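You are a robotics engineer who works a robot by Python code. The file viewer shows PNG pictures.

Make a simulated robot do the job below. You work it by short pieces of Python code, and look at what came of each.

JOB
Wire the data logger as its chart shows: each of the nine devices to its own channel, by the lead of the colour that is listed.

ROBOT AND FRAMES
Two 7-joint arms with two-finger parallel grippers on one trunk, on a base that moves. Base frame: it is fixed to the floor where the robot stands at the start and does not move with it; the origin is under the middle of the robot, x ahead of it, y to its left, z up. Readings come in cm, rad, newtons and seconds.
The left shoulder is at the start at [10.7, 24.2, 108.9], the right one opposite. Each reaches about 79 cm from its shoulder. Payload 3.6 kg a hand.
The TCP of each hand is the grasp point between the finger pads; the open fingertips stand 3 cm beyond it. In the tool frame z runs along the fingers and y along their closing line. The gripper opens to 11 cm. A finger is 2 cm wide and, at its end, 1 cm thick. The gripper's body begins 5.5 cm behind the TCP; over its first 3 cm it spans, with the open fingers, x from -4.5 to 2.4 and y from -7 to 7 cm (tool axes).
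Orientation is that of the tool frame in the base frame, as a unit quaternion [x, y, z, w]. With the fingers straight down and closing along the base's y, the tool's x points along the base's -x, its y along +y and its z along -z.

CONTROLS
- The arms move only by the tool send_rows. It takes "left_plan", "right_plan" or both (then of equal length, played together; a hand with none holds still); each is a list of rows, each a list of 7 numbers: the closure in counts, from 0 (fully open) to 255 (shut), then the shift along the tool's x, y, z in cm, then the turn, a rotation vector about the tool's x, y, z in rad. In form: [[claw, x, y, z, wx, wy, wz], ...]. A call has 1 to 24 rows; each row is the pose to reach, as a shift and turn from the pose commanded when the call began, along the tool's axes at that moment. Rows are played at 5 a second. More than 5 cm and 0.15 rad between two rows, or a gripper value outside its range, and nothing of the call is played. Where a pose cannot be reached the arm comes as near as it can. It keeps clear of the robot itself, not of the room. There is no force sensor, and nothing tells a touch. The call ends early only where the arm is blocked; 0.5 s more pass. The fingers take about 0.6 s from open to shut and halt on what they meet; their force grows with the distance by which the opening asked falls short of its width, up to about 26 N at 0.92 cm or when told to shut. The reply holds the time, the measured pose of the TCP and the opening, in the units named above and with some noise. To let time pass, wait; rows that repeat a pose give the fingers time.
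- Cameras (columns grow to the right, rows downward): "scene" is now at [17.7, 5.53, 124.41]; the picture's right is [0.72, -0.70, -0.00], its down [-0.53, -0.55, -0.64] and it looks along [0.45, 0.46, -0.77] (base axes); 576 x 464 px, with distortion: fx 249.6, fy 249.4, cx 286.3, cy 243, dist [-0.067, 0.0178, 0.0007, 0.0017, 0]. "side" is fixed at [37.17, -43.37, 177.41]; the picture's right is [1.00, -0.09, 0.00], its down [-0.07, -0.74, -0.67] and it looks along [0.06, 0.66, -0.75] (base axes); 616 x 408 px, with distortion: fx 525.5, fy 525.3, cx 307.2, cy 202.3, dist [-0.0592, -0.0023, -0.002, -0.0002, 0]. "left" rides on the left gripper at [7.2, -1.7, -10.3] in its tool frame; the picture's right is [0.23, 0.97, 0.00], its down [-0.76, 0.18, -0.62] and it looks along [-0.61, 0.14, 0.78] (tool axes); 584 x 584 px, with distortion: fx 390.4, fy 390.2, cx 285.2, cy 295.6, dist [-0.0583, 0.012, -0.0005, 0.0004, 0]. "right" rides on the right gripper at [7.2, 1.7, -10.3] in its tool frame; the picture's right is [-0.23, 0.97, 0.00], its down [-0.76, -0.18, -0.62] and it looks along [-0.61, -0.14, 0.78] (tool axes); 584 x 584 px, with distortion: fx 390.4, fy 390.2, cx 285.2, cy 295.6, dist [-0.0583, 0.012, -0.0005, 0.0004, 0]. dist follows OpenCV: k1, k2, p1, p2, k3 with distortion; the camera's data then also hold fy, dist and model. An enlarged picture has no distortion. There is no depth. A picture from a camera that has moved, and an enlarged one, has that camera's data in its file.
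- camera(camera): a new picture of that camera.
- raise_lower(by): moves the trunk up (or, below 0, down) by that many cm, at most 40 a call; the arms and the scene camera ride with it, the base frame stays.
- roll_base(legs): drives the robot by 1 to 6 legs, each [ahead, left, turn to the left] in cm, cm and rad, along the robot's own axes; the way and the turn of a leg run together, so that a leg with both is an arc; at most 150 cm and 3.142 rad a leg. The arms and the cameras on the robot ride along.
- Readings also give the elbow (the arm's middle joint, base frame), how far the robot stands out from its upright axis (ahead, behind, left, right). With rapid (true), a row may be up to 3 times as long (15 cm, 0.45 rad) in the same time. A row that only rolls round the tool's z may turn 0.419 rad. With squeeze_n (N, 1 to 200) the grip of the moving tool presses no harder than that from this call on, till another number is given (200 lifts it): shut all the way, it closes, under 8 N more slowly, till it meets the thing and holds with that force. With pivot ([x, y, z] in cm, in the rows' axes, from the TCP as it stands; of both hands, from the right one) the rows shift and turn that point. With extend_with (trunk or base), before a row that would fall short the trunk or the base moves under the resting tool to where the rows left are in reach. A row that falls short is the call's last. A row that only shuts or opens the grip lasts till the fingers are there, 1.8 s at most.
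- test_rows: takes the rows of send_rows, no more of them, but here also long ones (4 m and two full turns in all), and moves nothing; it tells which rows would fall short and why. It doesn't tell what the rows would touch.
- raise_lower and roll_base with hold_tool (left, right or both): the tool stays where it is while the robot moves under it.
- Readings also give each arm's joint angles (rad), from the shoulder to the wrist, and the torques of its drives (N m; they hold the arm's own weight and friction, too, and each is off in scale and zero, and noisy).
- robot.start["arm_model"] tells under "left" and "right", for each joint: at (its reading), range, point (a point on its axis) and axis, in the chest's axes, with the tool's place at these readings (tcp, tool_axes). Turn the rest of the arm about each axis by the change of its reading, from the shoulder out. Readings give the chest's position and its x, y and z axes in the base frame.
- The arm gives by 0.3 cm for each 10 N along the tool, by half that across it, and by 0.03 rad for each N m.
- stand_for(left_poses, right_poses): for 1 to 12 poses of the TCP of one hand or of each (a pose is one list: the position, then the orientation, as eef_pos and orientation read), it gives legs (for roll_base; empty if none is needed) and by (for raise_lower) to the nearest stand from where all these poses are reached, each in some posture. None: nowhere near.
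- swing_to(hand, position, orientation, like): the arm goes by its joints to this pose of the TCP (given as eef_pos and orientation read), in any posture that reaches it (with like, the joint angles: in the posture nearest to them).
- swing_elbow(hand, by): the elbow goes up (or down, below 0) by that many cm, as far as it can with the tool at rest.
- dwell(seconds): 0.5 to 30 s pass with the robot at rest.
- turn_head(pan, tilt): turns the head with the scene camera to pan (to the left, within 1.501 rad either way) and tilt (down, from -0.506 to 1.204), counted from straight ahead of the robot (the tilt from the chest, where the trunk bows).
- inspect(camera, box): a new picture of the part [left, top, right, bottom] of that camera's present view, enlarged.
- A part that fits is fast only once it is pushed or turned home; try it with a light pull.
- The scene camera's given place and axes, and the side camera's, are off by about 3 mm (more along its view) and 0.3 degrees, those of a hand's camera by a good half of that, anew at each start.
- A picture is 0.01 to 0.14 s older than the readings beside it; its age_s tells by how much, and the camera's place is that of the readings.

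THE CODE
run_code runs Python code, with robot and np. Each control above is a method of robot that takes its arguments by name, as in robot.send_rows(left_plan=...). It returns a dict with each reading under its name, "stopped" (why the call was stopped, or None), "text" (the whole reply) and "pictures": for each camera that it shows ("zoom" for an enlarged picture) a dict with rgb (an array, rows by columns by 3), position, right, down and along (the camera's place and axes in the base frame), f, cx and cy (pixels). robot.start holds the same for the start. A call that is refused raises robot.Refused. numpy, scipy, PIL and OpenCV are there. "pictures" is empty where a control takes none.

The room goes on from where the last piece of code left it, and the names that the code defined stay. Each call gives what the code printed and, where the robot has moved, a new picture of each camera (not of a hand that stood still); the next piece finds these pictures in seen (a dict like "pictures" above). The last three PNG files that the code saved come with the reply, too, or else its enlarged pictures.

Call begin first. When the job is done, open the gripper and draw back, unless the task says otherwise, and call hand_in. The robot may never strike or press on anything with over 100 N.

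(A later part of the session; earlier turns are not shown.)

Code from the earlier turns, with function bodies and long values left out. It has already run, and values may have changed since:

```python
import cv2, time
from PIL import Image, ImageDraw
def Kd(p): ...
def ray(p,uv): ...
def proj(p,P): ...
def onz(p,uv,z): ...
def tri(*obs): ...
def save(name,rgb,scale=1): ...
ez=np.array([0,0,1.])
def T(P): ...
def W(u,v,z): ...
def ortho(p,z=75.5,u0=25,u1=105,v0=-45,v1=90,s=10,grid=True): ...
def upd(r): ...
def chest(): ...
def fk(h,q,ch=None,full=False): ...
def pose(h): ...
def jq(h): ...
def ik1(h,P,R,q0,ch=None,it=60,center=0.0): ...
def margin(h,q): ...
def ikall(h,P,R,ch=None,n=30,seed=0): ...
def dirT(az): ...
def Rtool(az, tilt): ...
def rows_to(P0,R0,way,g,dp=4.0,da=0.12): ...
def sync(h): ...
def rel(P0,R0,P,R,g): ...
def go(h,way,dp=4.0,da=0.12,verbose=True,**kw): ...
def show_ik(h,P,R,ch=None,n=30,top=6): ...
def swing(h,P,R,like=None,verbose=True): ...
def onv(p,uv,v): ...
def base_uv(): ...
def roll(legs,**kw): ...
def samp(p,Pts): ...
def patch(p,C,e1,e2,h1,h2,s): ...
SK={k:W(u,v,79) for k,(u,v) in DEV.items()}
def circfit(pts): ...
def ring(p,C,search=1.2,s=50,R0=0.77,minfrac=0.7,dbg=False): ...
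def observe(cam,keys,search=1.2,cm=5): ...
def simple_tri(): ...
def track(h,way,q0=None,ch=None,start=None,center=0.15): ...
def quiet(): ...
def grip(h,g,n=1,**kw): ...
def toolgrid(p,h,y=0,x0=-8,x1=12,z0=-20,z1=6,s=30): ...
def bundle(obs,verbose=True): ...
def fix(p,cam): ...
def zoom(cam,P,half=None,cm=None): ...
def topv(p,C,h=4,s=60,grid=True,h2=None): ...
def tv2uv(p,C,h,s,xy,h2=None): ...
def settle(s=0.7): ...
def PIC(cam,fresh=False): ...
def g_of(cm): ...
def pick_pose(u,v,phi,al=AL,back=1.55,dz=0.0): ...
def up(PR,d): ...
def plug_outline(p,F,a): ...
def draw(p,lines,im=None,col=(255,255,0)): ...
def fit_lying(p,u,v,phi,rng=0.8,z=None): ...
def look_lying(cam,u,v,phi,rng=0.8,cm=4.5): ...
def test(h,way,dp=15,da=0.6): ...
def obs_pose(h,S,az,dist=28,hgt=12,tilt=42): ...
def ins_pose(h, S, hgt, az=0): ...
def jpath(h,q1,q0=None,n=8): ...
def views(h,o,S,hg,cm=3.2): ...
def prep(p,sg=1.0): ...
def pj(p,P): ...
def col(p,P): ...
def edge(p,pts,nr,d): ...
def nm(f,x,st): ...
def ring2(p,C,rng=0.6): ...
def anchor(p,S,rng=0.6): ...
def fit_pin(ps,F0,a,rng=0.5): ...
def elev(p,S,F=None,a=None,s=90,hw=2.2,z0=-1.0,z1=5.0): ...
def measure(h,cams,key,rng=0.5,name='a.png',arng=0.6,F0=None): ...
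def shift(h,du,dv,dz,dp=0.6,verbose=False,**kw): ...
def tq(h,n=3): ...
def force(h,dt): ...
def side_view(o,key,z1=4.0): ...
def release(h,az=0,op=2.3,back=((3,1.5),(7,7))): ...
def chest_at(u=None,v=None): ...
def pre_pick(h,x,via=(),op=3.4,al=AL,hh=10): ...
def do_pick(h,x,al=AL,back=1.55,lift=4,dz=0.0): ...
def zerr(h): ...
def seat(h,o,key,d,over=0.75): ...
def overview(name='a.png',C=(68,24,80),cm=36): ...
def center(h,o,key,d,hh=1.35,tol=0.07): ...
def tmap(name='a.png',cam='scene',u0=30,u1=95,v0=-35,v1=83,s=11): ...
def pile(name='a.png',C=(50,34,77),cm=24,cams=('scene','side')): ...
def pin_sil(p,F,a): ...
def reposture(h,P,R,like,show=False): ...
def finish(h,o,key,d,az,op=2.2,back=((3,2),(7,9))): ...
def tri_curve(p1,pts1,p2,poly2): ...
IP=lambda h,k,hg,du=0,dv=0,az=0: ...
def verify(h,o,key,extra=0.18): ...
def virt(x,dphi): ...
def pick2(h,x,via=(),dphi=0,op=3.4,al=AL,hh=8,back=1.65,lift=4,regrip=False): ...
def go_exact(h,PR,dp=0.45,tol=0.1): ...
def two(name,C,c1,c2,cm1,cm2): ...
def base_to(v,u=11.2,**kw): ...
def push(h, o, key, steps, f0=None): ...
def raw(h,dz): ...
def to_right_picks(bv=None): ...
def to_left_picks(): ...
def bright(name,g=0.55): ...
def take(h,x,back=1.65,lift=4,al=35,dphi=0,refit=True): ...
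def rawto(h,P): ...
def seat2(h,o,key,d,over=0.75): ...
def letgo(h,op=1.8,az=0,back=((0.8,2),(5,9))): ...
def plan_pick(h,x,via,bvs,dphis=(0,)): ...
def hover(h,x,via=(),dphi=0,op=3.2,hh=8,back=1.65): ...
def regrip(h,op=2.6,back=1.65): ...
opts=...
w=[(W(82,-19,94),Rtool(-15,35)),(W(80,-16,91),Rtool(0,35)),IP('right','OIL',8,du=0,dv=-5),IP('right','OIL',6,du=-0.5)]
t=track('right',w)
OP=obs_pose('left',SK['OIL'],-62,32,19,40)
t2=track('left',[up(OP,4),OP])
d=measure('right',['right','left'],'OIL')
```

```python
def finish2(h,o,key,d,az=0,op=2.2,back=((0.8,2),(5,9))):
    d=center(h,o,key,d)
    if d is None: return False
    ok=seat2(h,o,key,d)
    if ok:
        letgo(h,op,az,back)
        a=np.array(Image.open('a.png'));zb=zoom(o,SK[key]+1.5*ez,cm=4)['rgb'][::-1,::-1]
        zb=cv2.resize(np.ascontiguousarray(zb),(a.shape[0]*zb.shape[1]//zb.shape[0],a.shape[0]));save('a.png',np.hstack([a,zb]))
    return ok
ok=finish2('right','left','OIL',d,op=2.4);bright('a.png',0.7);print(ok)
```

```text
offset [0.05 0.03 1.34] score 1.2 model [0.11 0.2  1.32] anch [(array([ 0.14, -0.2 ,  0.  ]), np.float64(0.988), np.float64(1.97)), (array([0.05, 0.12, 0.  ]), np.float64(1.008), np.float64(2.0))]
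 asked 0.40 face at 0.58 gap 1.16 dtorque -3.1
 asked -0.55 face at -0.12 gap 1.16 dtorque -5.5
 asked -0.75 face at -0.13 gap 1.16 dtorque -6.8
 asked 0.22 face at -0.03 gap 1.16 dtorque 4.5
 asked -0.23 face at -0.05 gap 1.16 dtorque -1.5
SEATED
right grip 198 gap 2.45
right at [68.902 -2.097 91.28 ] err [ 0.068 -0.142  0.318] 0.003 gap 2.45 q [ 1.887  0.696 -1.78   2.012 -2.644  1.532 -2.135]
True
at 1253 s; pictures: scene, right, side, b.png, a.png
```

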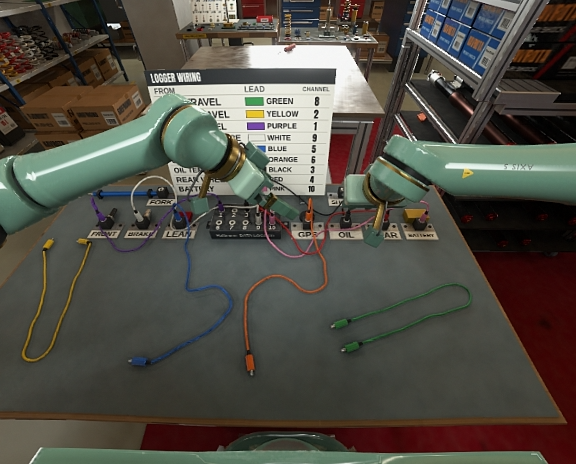

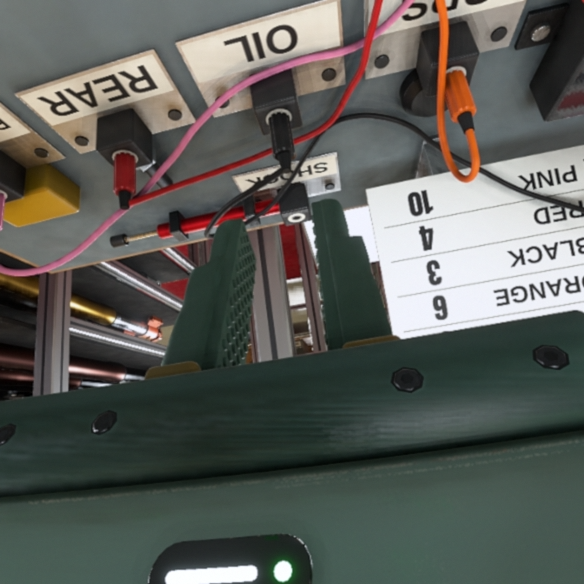

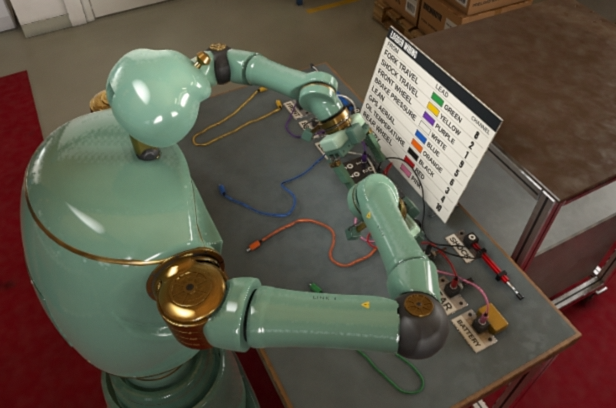

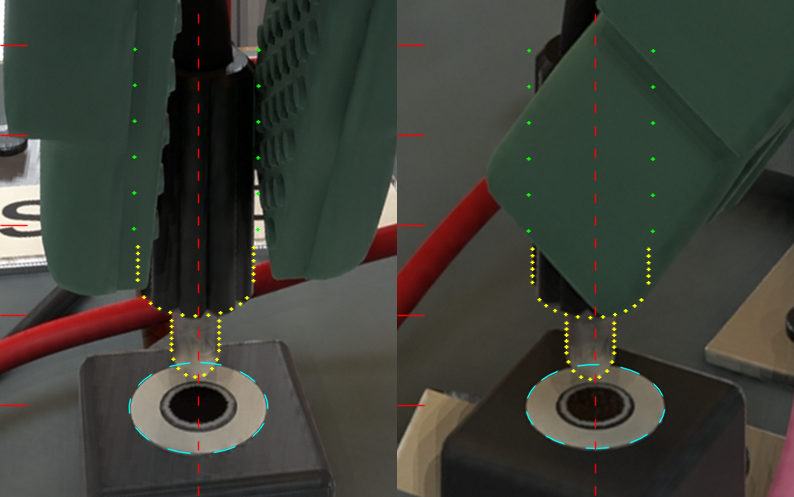

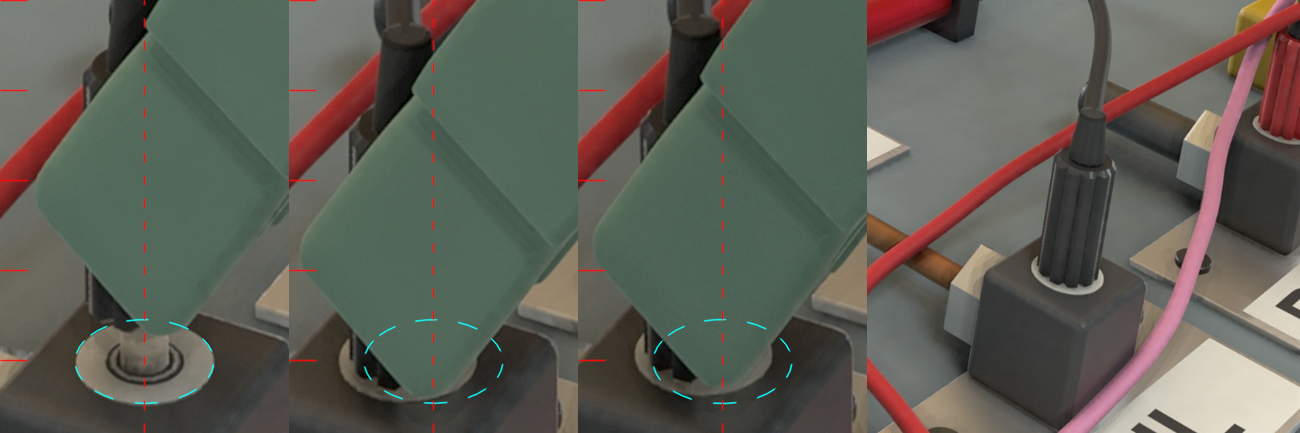

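```python
go('left',[(W(64,22,102),Rtool(-65,30)),(W(60,42,106),Rtool(-75,15))],verbose=False)
to_left_picks()
go('left',(W(58,50,106),Rtool(50,0)),verbose=False)
tmap()
x,im=look_lying('scene',70.4,77,0,1.0)
plan_pick('left',x,[(W(60,72,99),Rtool(130,-35))],(20,28,36,44),(0,-13))
```

```text
right grip 0 gap 10.99
goal [ 2.173  1.309 -1.552  1.812 -2.002  2.205  1.551] 0.0 margin 0.66
tcp range [ 58. -25. 104.] [ 58. -17. 105.]
right at [ 58.016 -25.023 104.89 ] err [ 0.016 -0.041 -0.11 ] 0.004 q [ 2.014  1.309 -1.401  1.819 -2.047  2.218  1.552] t 1262.4
goal [ 2.28   1.012 -1.775  1.96  -1.95   2.047 -2.201] 0.0 margin 0.55
tcp range [ 58.  41. 103.] [ 60.  47. 105.]
left at [ 58.041  41.019 102.99 ] err [ 0.041  0.001 -0.01 ] 0.003 q [ 2.278  1.012 -1.775  1.965 -1.951  2.042 -2.197] t 1267.5
scene plug [69.71 76.36  2.1 ]
20 0 [ 0.61  1.42 -0.91  1.53 -2.59  0.15  0.87] (0.27, np.float64(104.3), np.float64(0.0))
20 -13 [ 0.95  1.42 -1.28  1.37 -0.31  0.26 -1.55] (0.6, np.float64(105.1), np.float64(0.0))
28 0 [ 0.27  1.29 -0.48  1.77 -2.84  0.48  0.88] (0.02, np.float64(100.4), np.float64(4.73))
28 -13 [ 0.76  1.42 -1.08  1.65 -2.3   0.11  0.5 ] (0.56, np.float64(104.5), np.float64(0.0))
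36 0 [ 0.3   1.13 -0.46  1.96 -2.84  0.82  0.79] (0.02, np.float64(95.9), np.float64(11.98))
36 -13 [ 0.46  1.29 -0.71  1.86 -2.83  0.43  0.76] (0.02, np.float64(100.4), np.float64(0.03))
44 0 [ 1.44  1.17 -1.83  2.15 -2.84  1.16  1.37] (0.02, np.float64(104.1), np.float64(27.86))
44 -13 [ 0.28  0.95 -0.39  2.   -2.84  0.82  0.37] (0.02, np.float64(91.1), np.float64(6.29))
at 1269 s; pictures: scene, right, left, side, a.png
```

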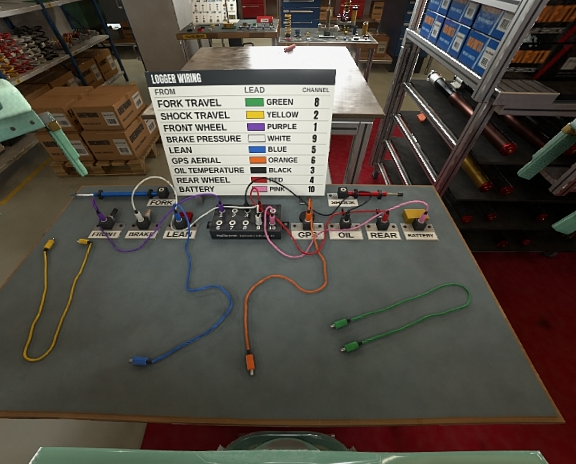

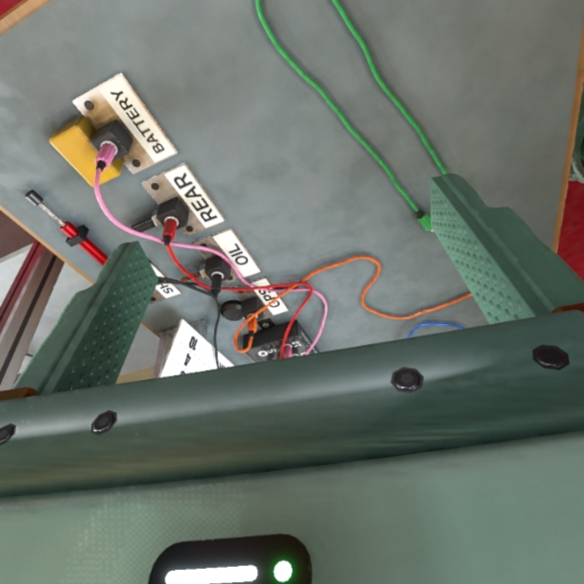

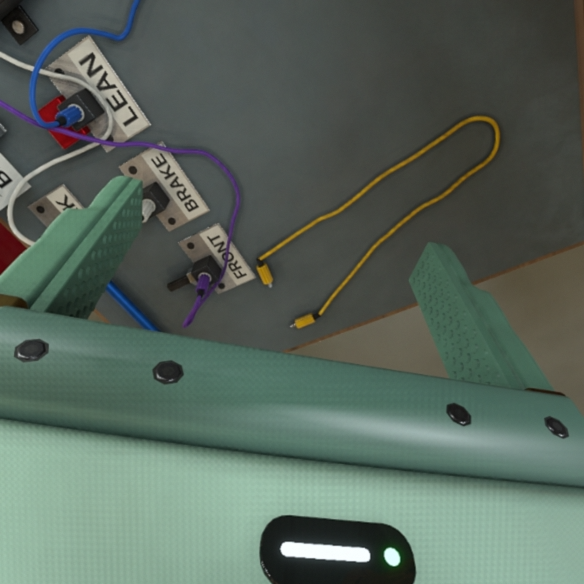

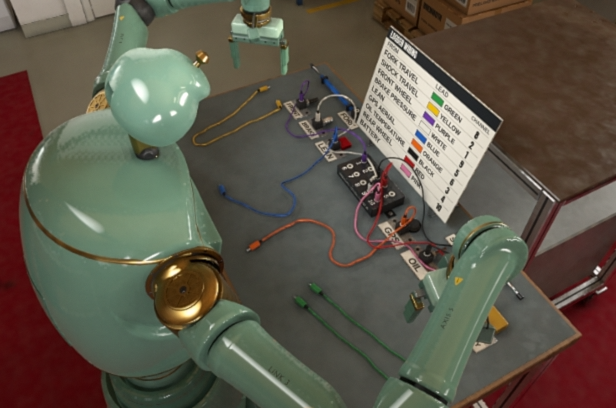

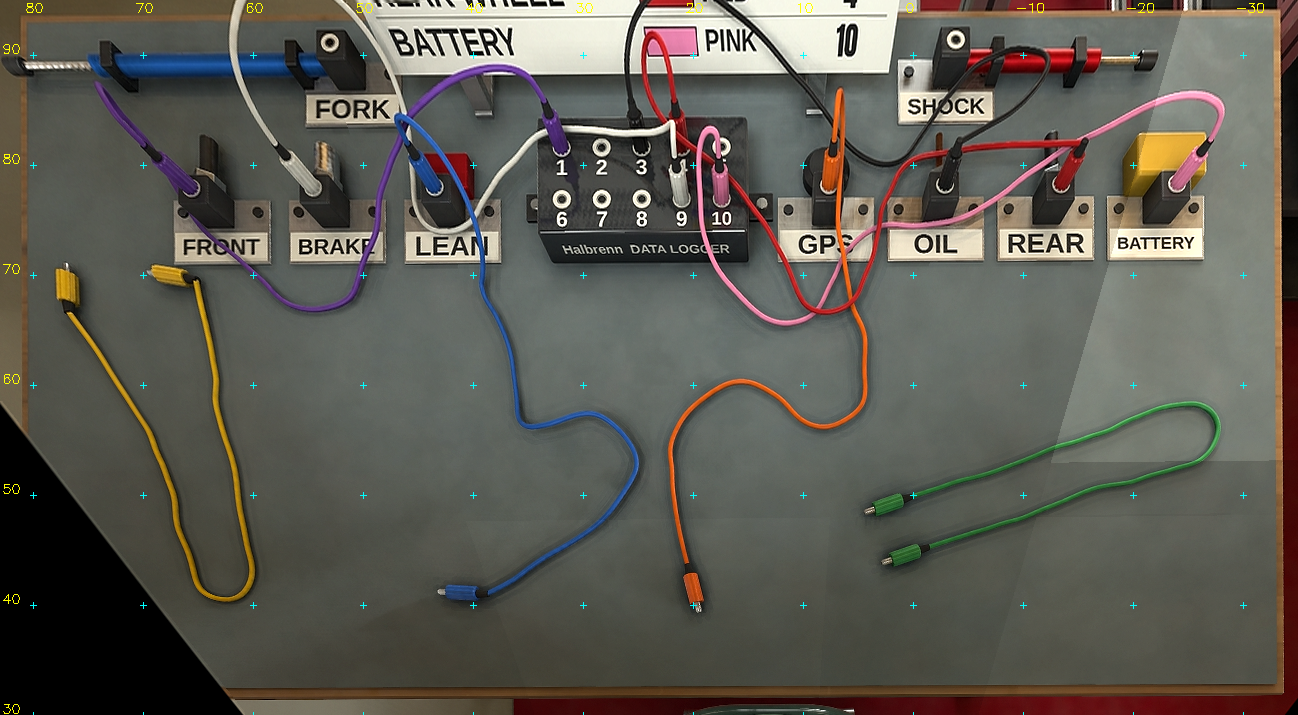

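```python
plan_pick('left',x,[(W(60,70,99),Rtool(130,-35))],(13,6),(0,-8,-13))
```

```text
13 0 [ 0.86  1.4  -1.16  1.23 -0.45  0.19 -1.27] (0.59, np.float64(104.3), np.float64(0.0))
13 -8 [ 0.95  1.37 -1.26  1.1  -0.31  0.43 -1.61] (0.59, np.float64(104.0), np.float64(0.0))
13 -13 [ 0.97  1.34 -1.25  1.01 -0.36  0.59 -1.71] (0.59, np.float64(103.4), np.float64(0.0))
6 0 [ 0.93  1.26 -1.13  0.79 -0.48  0.56 -1.53] (0.59, np.float64(101.7), np.float64(0.0))
6 -8 [ 1.01  1.15 -1.1   0.49 -0.62  0.9  -1.76] (0.46, np.float64(100.2), np.float64(0.0))
6 -13 [ 1.16  0.97 -1.02  0.08 -0.89  1.24 -2.  ] (0.05, np.float64(99.6), np.float64(0.81))
at 1269 s; pictures: none, as the robot has not moved
```

```python
x=hover('left',x,[(W(60,68,99),Rtool(125,-35))],dphi=-7,op=3.0)
if x is not None: PR=take('left',x,dphi=-6)
```

```text
track (array([ 0.91 ,  1.373, -1.21 ,  1.124, -0.339,  0.396, -1.563]), 0.6, np.float64(103.9), np.float64(0.0))
left grip 185 gap 3.05
left at [66.084 76.488 80.86 ] err [-0.095  0.053 -0.18 ] 0.004 gap 3.05 q [ 1.433  1.421 -1.812  1.173 -0.108  0.377 -1.672]
left plug [69.68 76.47  2.34]
left plug [69.52 76.54  2.49]
left exact err [-0.04 -0.05  0.08]
left grip 210 gap 1.92
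left grip 219 gap 1.56
left grip 255 gap 1.21
left at [65.81  76.392 82.45 ] err [-0.096 -0.071 -0.06 ] 0.007 gap 1.21 q [ 1.492  1.466 -1.827  1.244 -0.241  0.335 -1.518]
at 1284 s; pictures: scene, left, side, a.png
```

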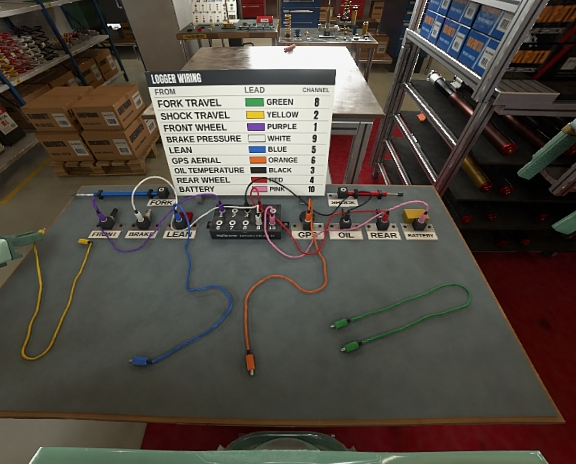

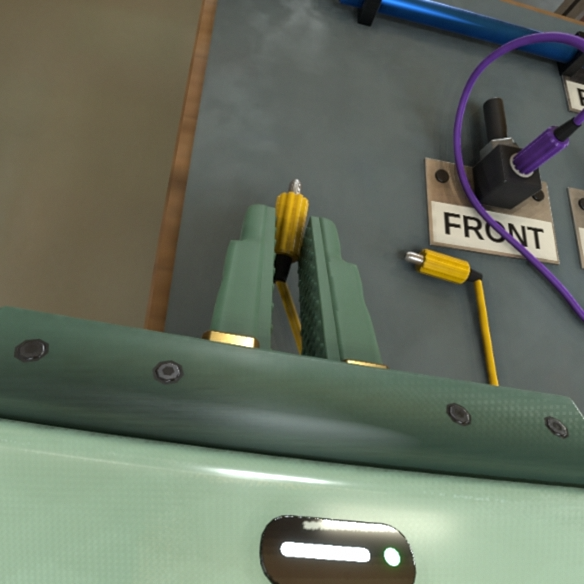

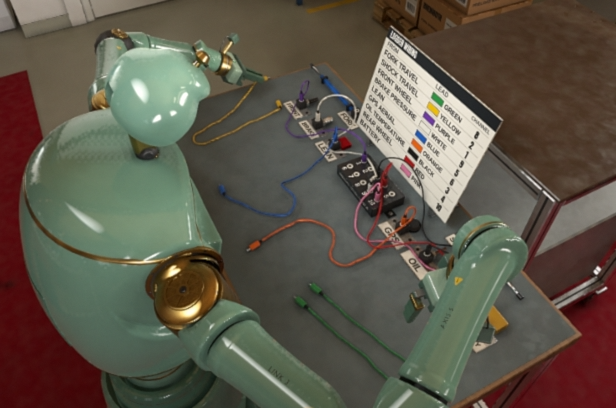

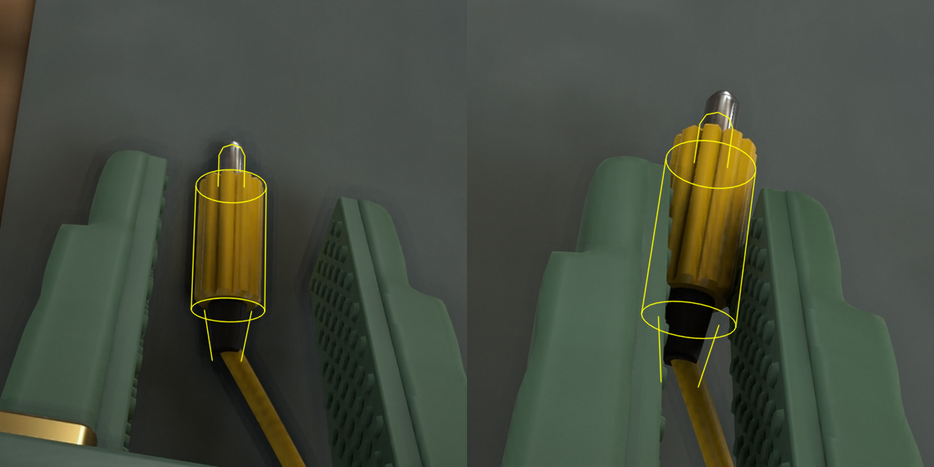

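```python
PR=pick_pose(60,50,-70,back=1.65)
w=[(W(63,73,90),Rtool(160,-55)),(W(60,62,90),Rtool(125,-55)),up(PR,4)]
t=track('left',w);print(t)
if t[3]<0.3:
    go('left',w,dp=2,da=0.08)
    PR=regrip('left')
```

```text
(array([ 1.078,  1.432, -1.293,  1.54 , -0.853,  1.128, -2.029]), 0.84, np.float64(106.0), np.float64(0.0))
left at [58.695 53.379 82.52 ] err [-0.097  0.058 -0.02 ] 0.002 gap 1.2 q [ 1.494  1.421 -1.794  1.527 -0.723  1.082 -2.105]
left grip 194 gap 2.68
left plug [ 60.17  49.34 -75.08]
left plug [ 60.17  49.22 -75.99]
left exact err [ 0.05 -0.07  0.09]
left grip 255 gap 1.15
left at [59.168 52.698 82.41 ] err [-0.036 -0.007 -0.02 ] 0.003 gap 1.15 q [ 1.47   1.36  -1.752  1.449 -0.787  1.213 -2.182]
at 1298 s; pictures: scene, left, side, a.png
```

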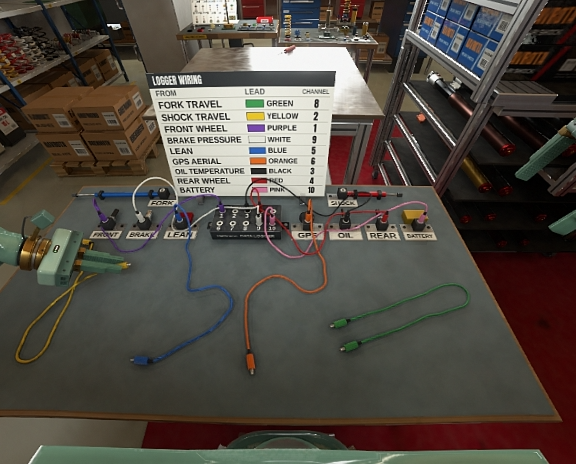

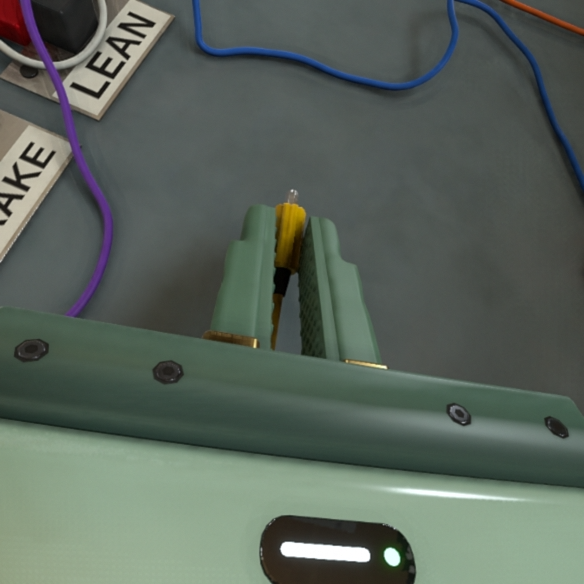

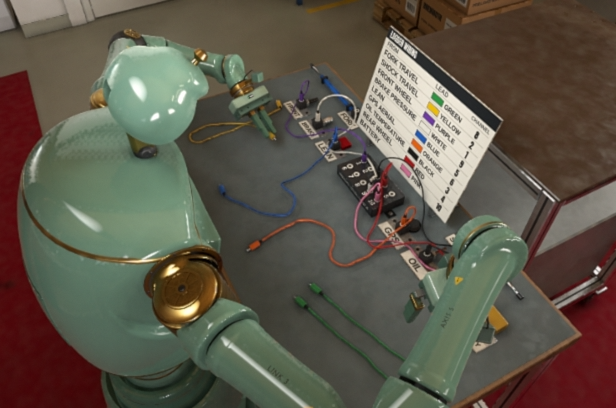

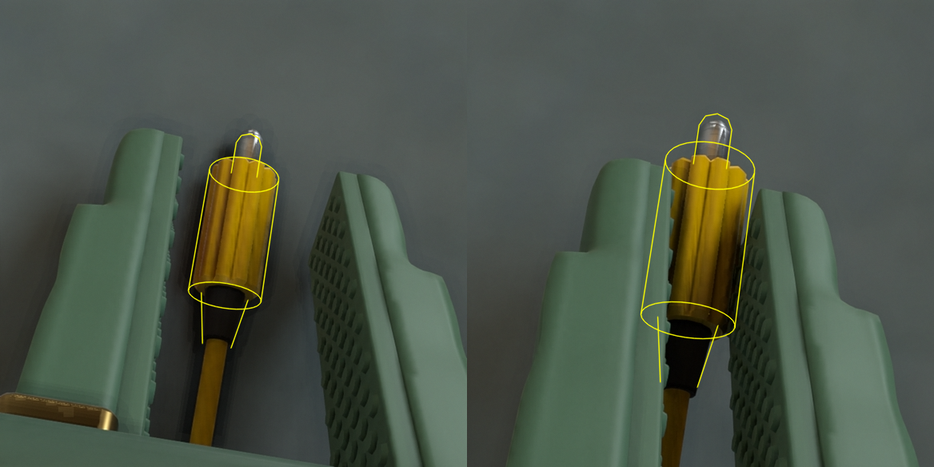

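```python
go('left',(W(57,55,94),Rtool(110,-60)),dp=2,verbose=False)
base_to(27,hold_tool='left')
way=[(W(56,58,110),Rtool(112,-78)),(W(57,56,130),Rtool(116,-86)),(W(58,52,147),Rtool(120,-88))]
t=track('left',way);print(t)
if t[3]<0.3:
    go('left',way[:1],dp=2,verbose=False);go('left',way[1:],dp=1.0)
    robot.dwell(seconds=5)
    settle();two('a.png',(54,56,84),'scene','side',19,22)
```

```text
base (array([11.721, 26.713]), np.float64(0.00793574603182956)) t 1303.7
(array([ 2.262,  0.933, -0.819,  1.433, -1.385,  1.382, -0.496]), 0.46, np.float64(109.9), np.float64(0.0))
left at [ 57.911  51.936 147.33 ] err [-0.089 -0.064  0.33 ] 0.005 gap 1.15 q [ 2.335  0.986 -0.976  1.454 -1.257  1.292 -0.515]
at 1322 s; pictures: scene, right, left, side, a.png
```

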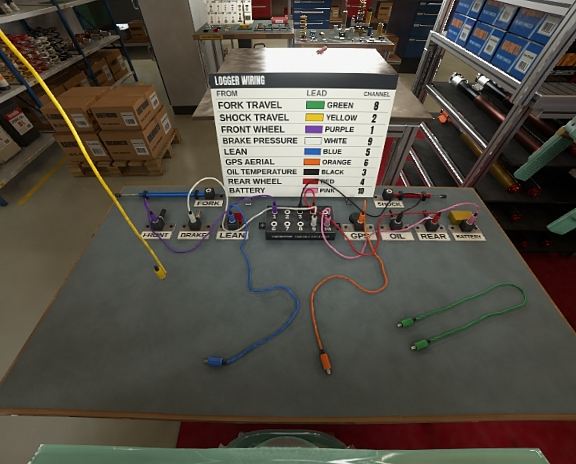

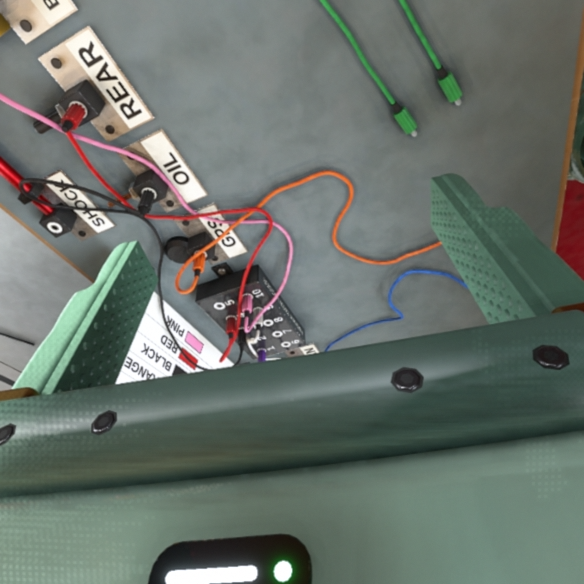

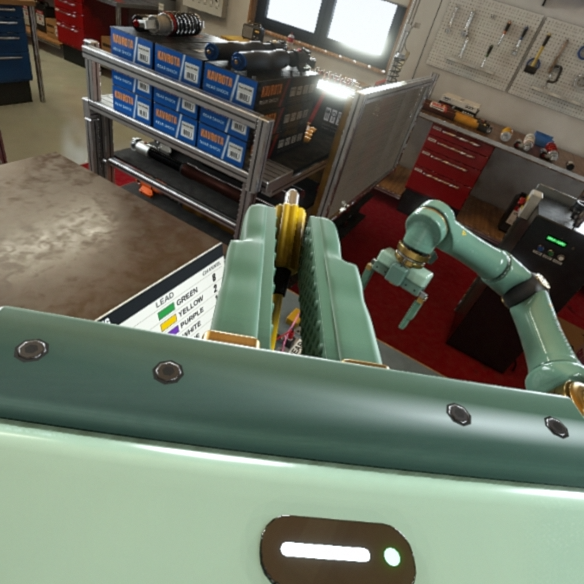

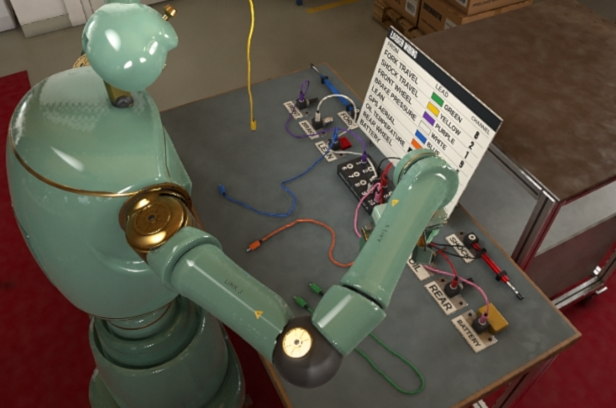

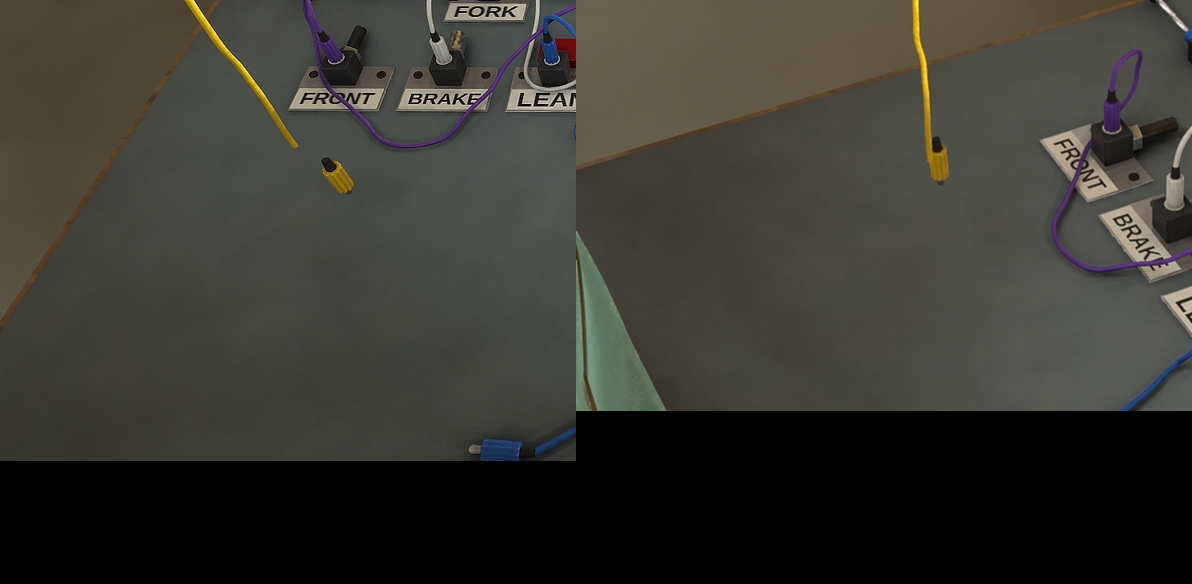

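```python
way2=[(W(58,50,139),Rtool(120,-88)),(W(59,40,134),Rtool(105,-80)),(W(60,27,127),Rtool(85,-60)),(W(61,16,123),Rtool(75,-50))]
t=track('left',way2);print(t)
go('right',(W(58,-24,107),Rtool(80,12)),verbose=False)
if t[3]<0.3:
    go('left',way2,dp=1.3)
    settle();two('a.png',(54,48,78),'scene','side',13,15)
```

```text
(array([ 2.134,  0.093, -1.25 ,  1.106, -1.325,  1.6  , -1.14 ]), 0.49, np.float64(116.4), np.float64(0.0))
left at [ 60.905  16.108 123.33 ] err [-0.095  0.108  0.33 ] 0.009 gap 1.15 q [ 2.152  0.112 -1.3    1.129 -1.265  1.555 -1.134]
at 1337 s; pictures: scene, right, left, side, a.png
```

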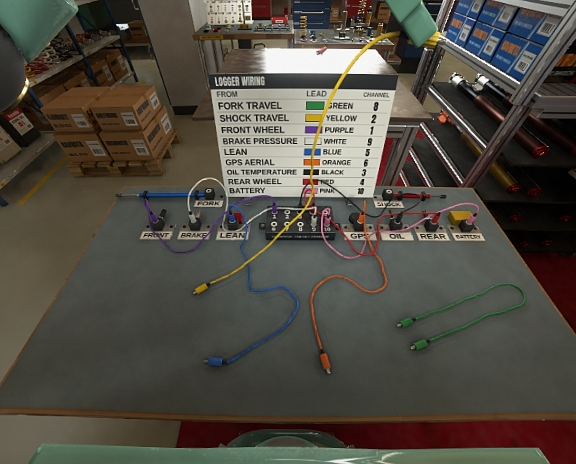

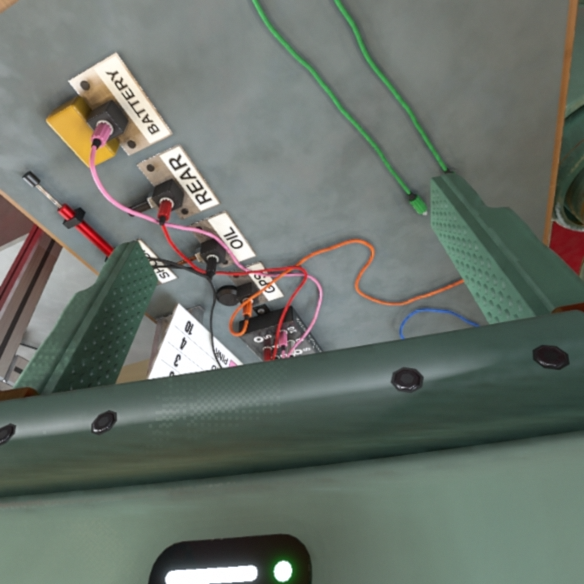

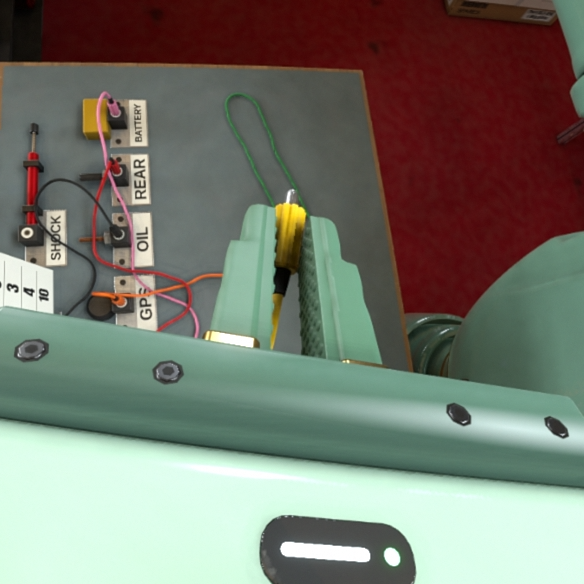

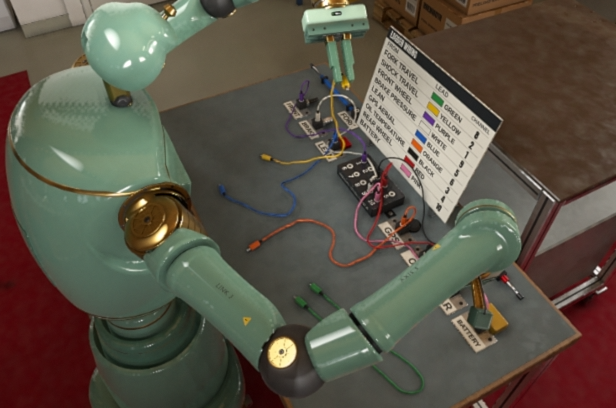

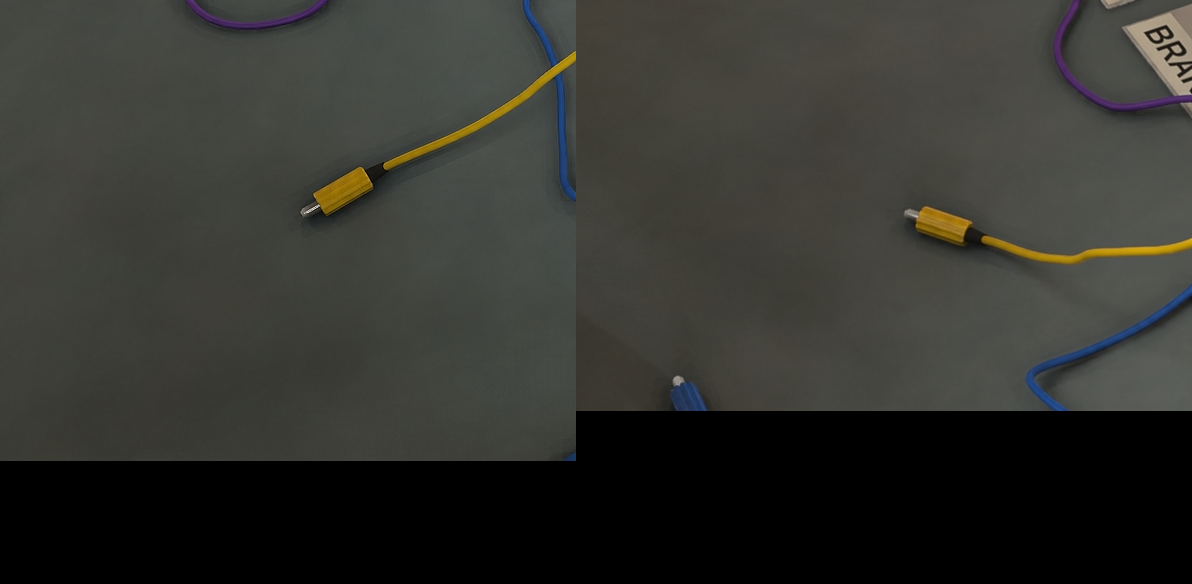

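```python
way=[(W(58,19,112),Rtool(50,-20)),(W(60,25,100),Rtool(20,15)),IP('left',2,9,du=-12)]
t=track('left',way);print(t)
if t[3]<0.3:
    go('left',way,dp=2)
    OP=obs_pose('right',SK[2],68,30,19,40);print(T(OP[0]),track('right',[up(OP,3),OP]))
    go('right',[up(OP,3),OP])
    settle()
    two('a.png',(78,27.4,81),'right','left',5,5);bright('a.png',0.75)
```

```text
(array([ 2.166,  0.132, -2.066,  1.877, -2.375,  1.369, -1.642]), 0.44, np.float64(121.2), np.float64(0.0))
left at [64.27  27.304 92.33 ] err [-0.224 -0.061  0.206] 0.005 gap 1.14 q [ 2.215  0.098 -2.114  1.881 -2.33   1.314 -1.587]
[73.268 10.165 95.208] (array([ 1.62 ,  0.816, -1.347,  1.535, -1.686,  1.235,  2.242]), 0.57, np.float64(107.5), np.float64(0.0))
right at [73.143 10.259 95.62 ] err [-0.126  0.093  0.412] 0.005 gap 10.99 q [ 1.548  0.808 -1.241  1.552 -1.766  1.293  2.248]
at 1344 s; pictures: scene, right, left, side, a.png
```

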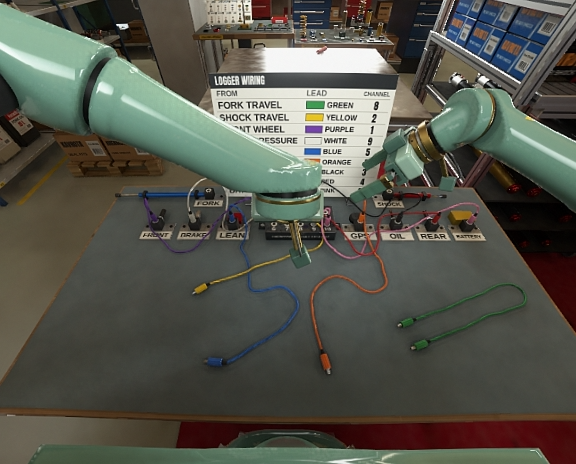

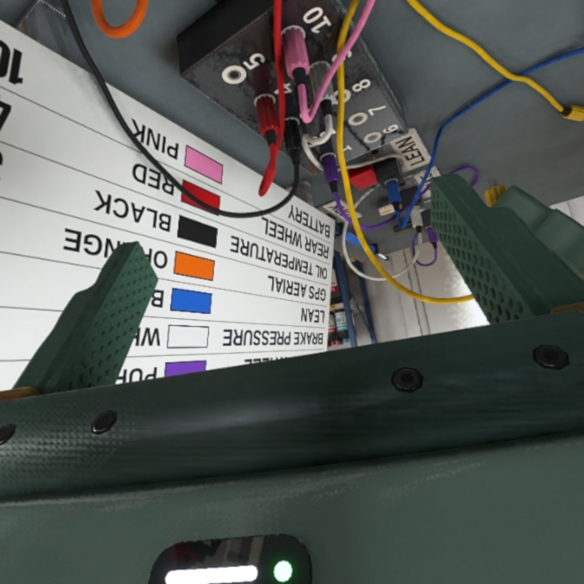

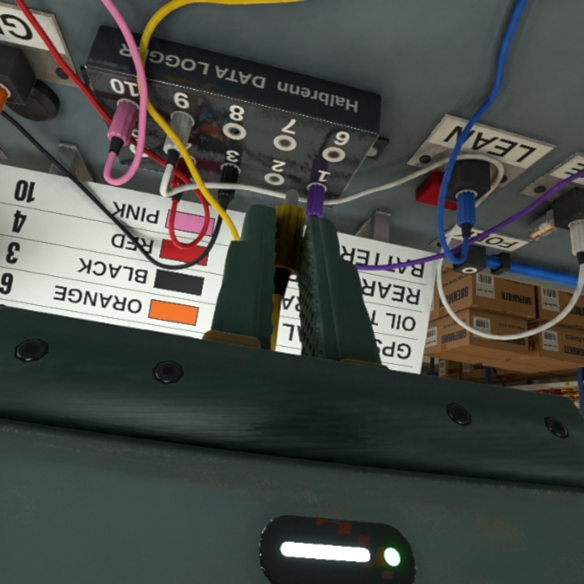

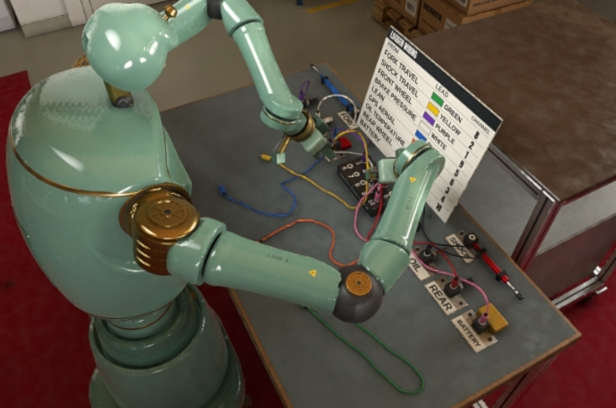

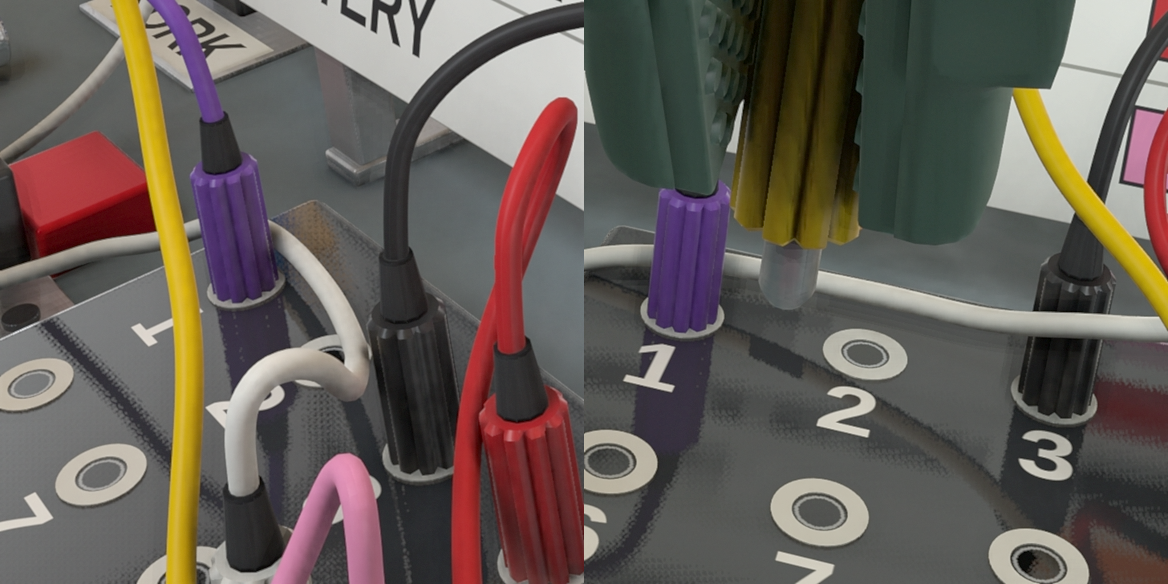

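```python
OP=obs_pose('right',SK[2],54,31,15,42);print(T(OP[0]),track('right',[OP]))
go('right',OP)
go('left',[IP('left',2,8.5,du=-6),IP('left',2,6,du=-2.2),IP('left',2,2.2,du=-2.0)],dp=0.9)
settle()
two('a.png',(77.5,27,82.5),'right','left',6,6);bright('a.png',0.75)
```

```text
[68.734 11.191 91.633] (array([ 1.337,  0.912, -1.145,  1.887, -2.098,  1.141,  2.788]), 0.21, np.float64(102.6), np.float64(0.0))
right at [68.654 11.306 91.77 ] err [-0.08   0.115  0.137] 0.006 gap 10.99 q [ 1.405  0.929 -1.241  1.899 -2.07   1.075  2.836]
left at [74.405 27.387 85.56 ] err [-0.089  0.022  0.236] 0.003 gap 1.14 q [ 1.977  0.033 -2.175  1.415 -2.292  1.105 -1.787]
at 1351 s; pictures: scene, right, left, side, a.png
```

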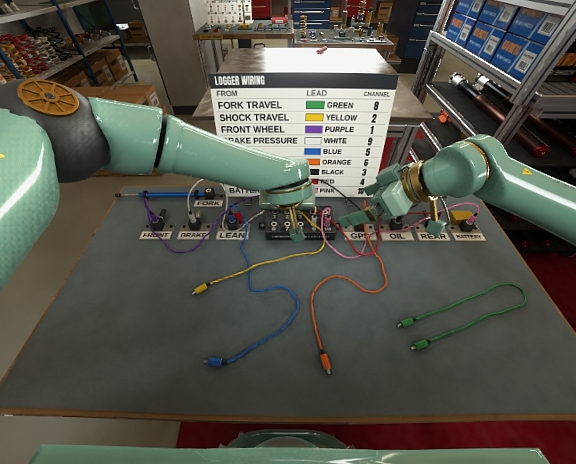

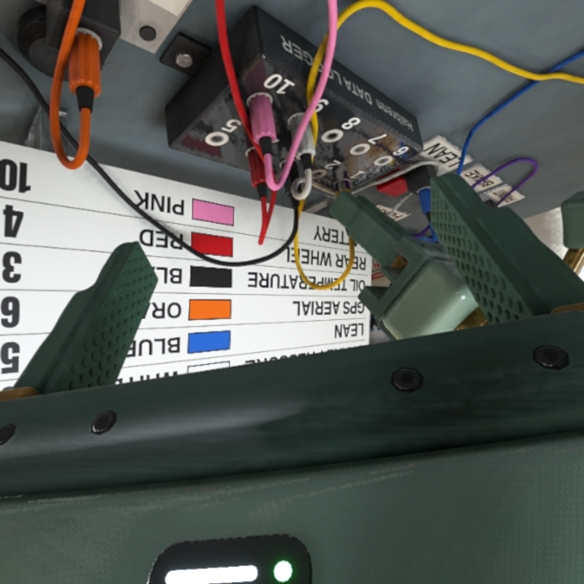

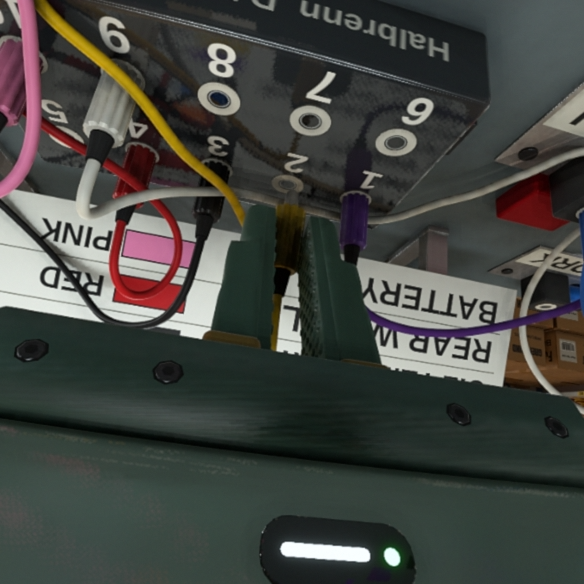

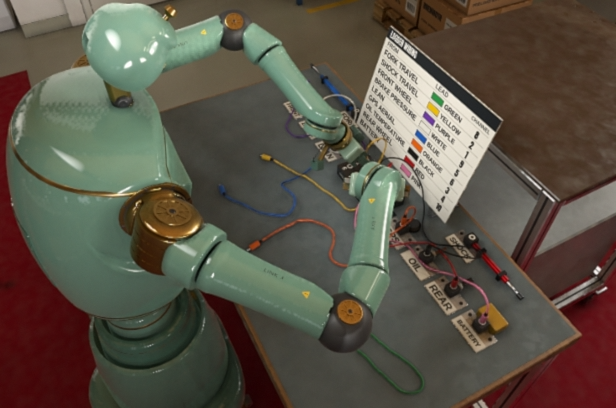

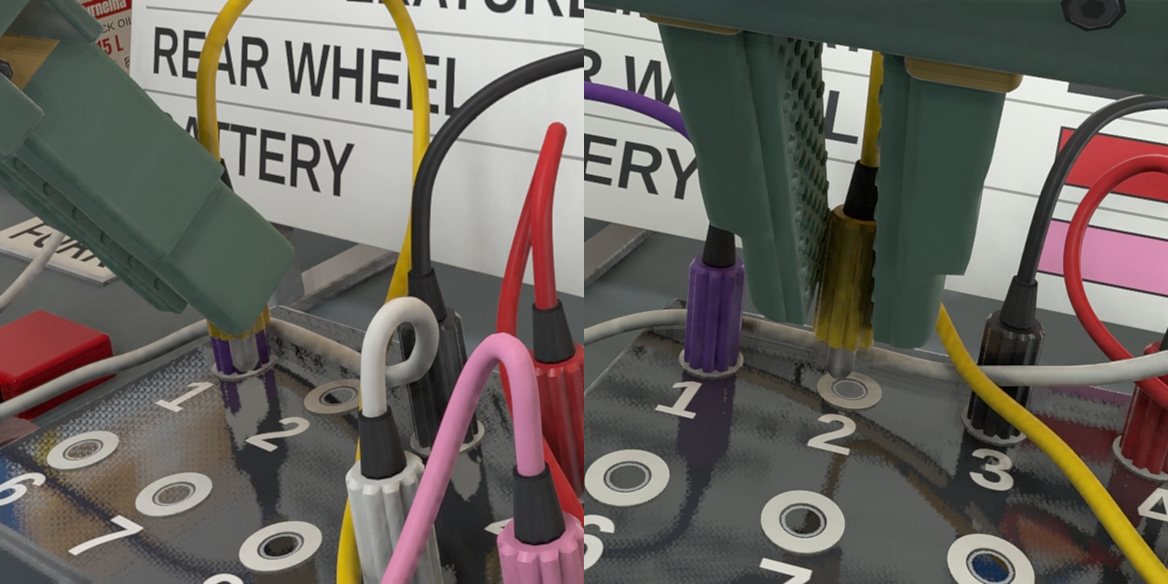

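```python
go('left',[IP('left',2,1.0,du=-1.8)],dp=0.4)
settle();z1=zoom('right',SK[2]+W(-0.5,0,1),cm=3.2)['rgb'][::-1,::-1]
go('left',[IP('left',2,1.0,du=0.0)],dp=0.35)
settle();z2=zoom('right',SK[2]+W(-0.5,0,1),cm=3.2)['rgb'][::-1,::-1];z3=zoom('left',SK[2]+W(-0.5,0,1),cm=3.2)['rgb'][::-1,::-1]
save('a.png',np.hstack([z1,z2,z3]),0.75);bright('a.png',0.75)
```

```text
left at [74.632 27.362 84.26 ] err [-0.063 -0.003  0.136] 0.003 gap 1.14 q [ 1.95   0.023 -2.183  1.386 -2.302  1.089 -1.782]
left at [76.424 27.355 84.28 ] err [-0.07  -0.01   0.156] 0.003 gap 1.14 q [ 1.923  0.007 -2.176  1.292 -2.258  1.061 -1.852]
at 1355 s; pictures: scene, left, side, a.png
```

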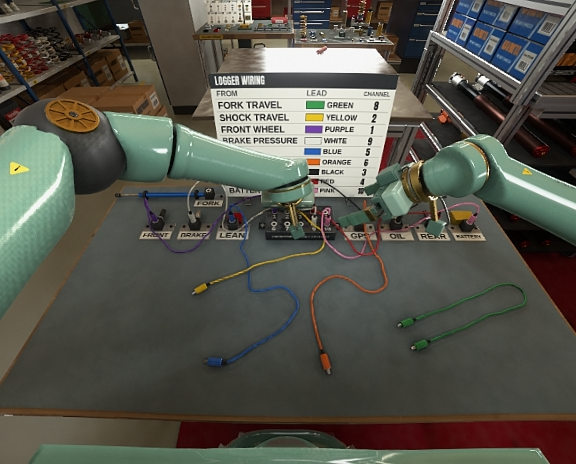

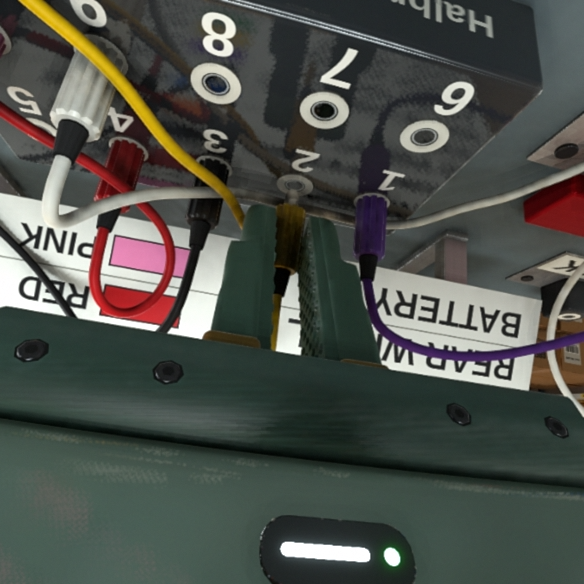

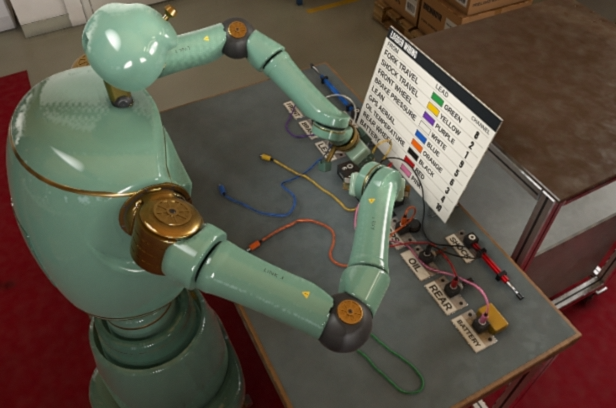

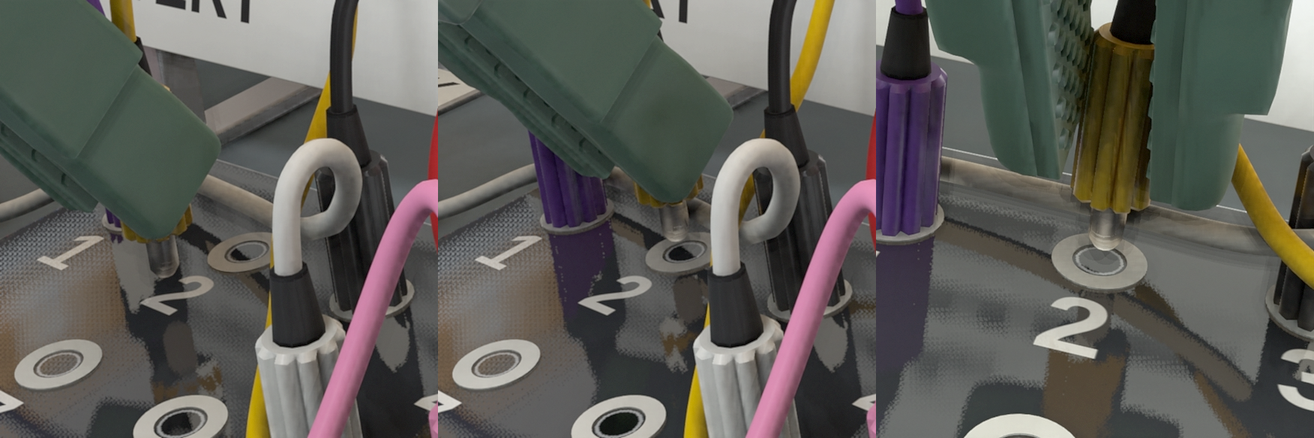

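```python
def zz(o,key,cm=3.2,off=(0,0,1)): return np.ascontiguousarray(zoom(o,SK[key]+W(*off),cm=cm)['rgb'][::-1,::-1])
go('left',[IP('left',2,0.92,du=0.5),IP('left',2,0.85,du=1.9)],dp=0.3)
settle(1.5);a1=zz('right',2,off=(0.8,0,1));a2=zz('left',2,off=(0.8,0,1))
go('left',[IP('left',2,1.0,du=1.0),IP('left',2,1.1,du=0.05)],dp=0.3)
settle();a3=zz('right',2,off=(0.8,0,1));a4=zz('left',2,off=(0.8,0,1))
save('a.png',np.vstack([np.hstack([a1,a2]),np.hstack([a3,a4])]),0.8);bright('a.png',0.7)
```

```text
left at [78.393 27.472 84.16 ] err [-0.001  0.106  0.186] 0.003 gap 1.14 q [ 1.894 -0.014 -2.166  1.183 -2.208  1.035 -1.936]
left at [76.4   27.322 84.46 ] err [-0.144 -0.044  0.236] 0.007 gap 1.14 q [ 1.927  0.005 -2.176  1.292 -2.255  1.061 -1.854]
at 1360 s; pictures: scene, side, a.png
```

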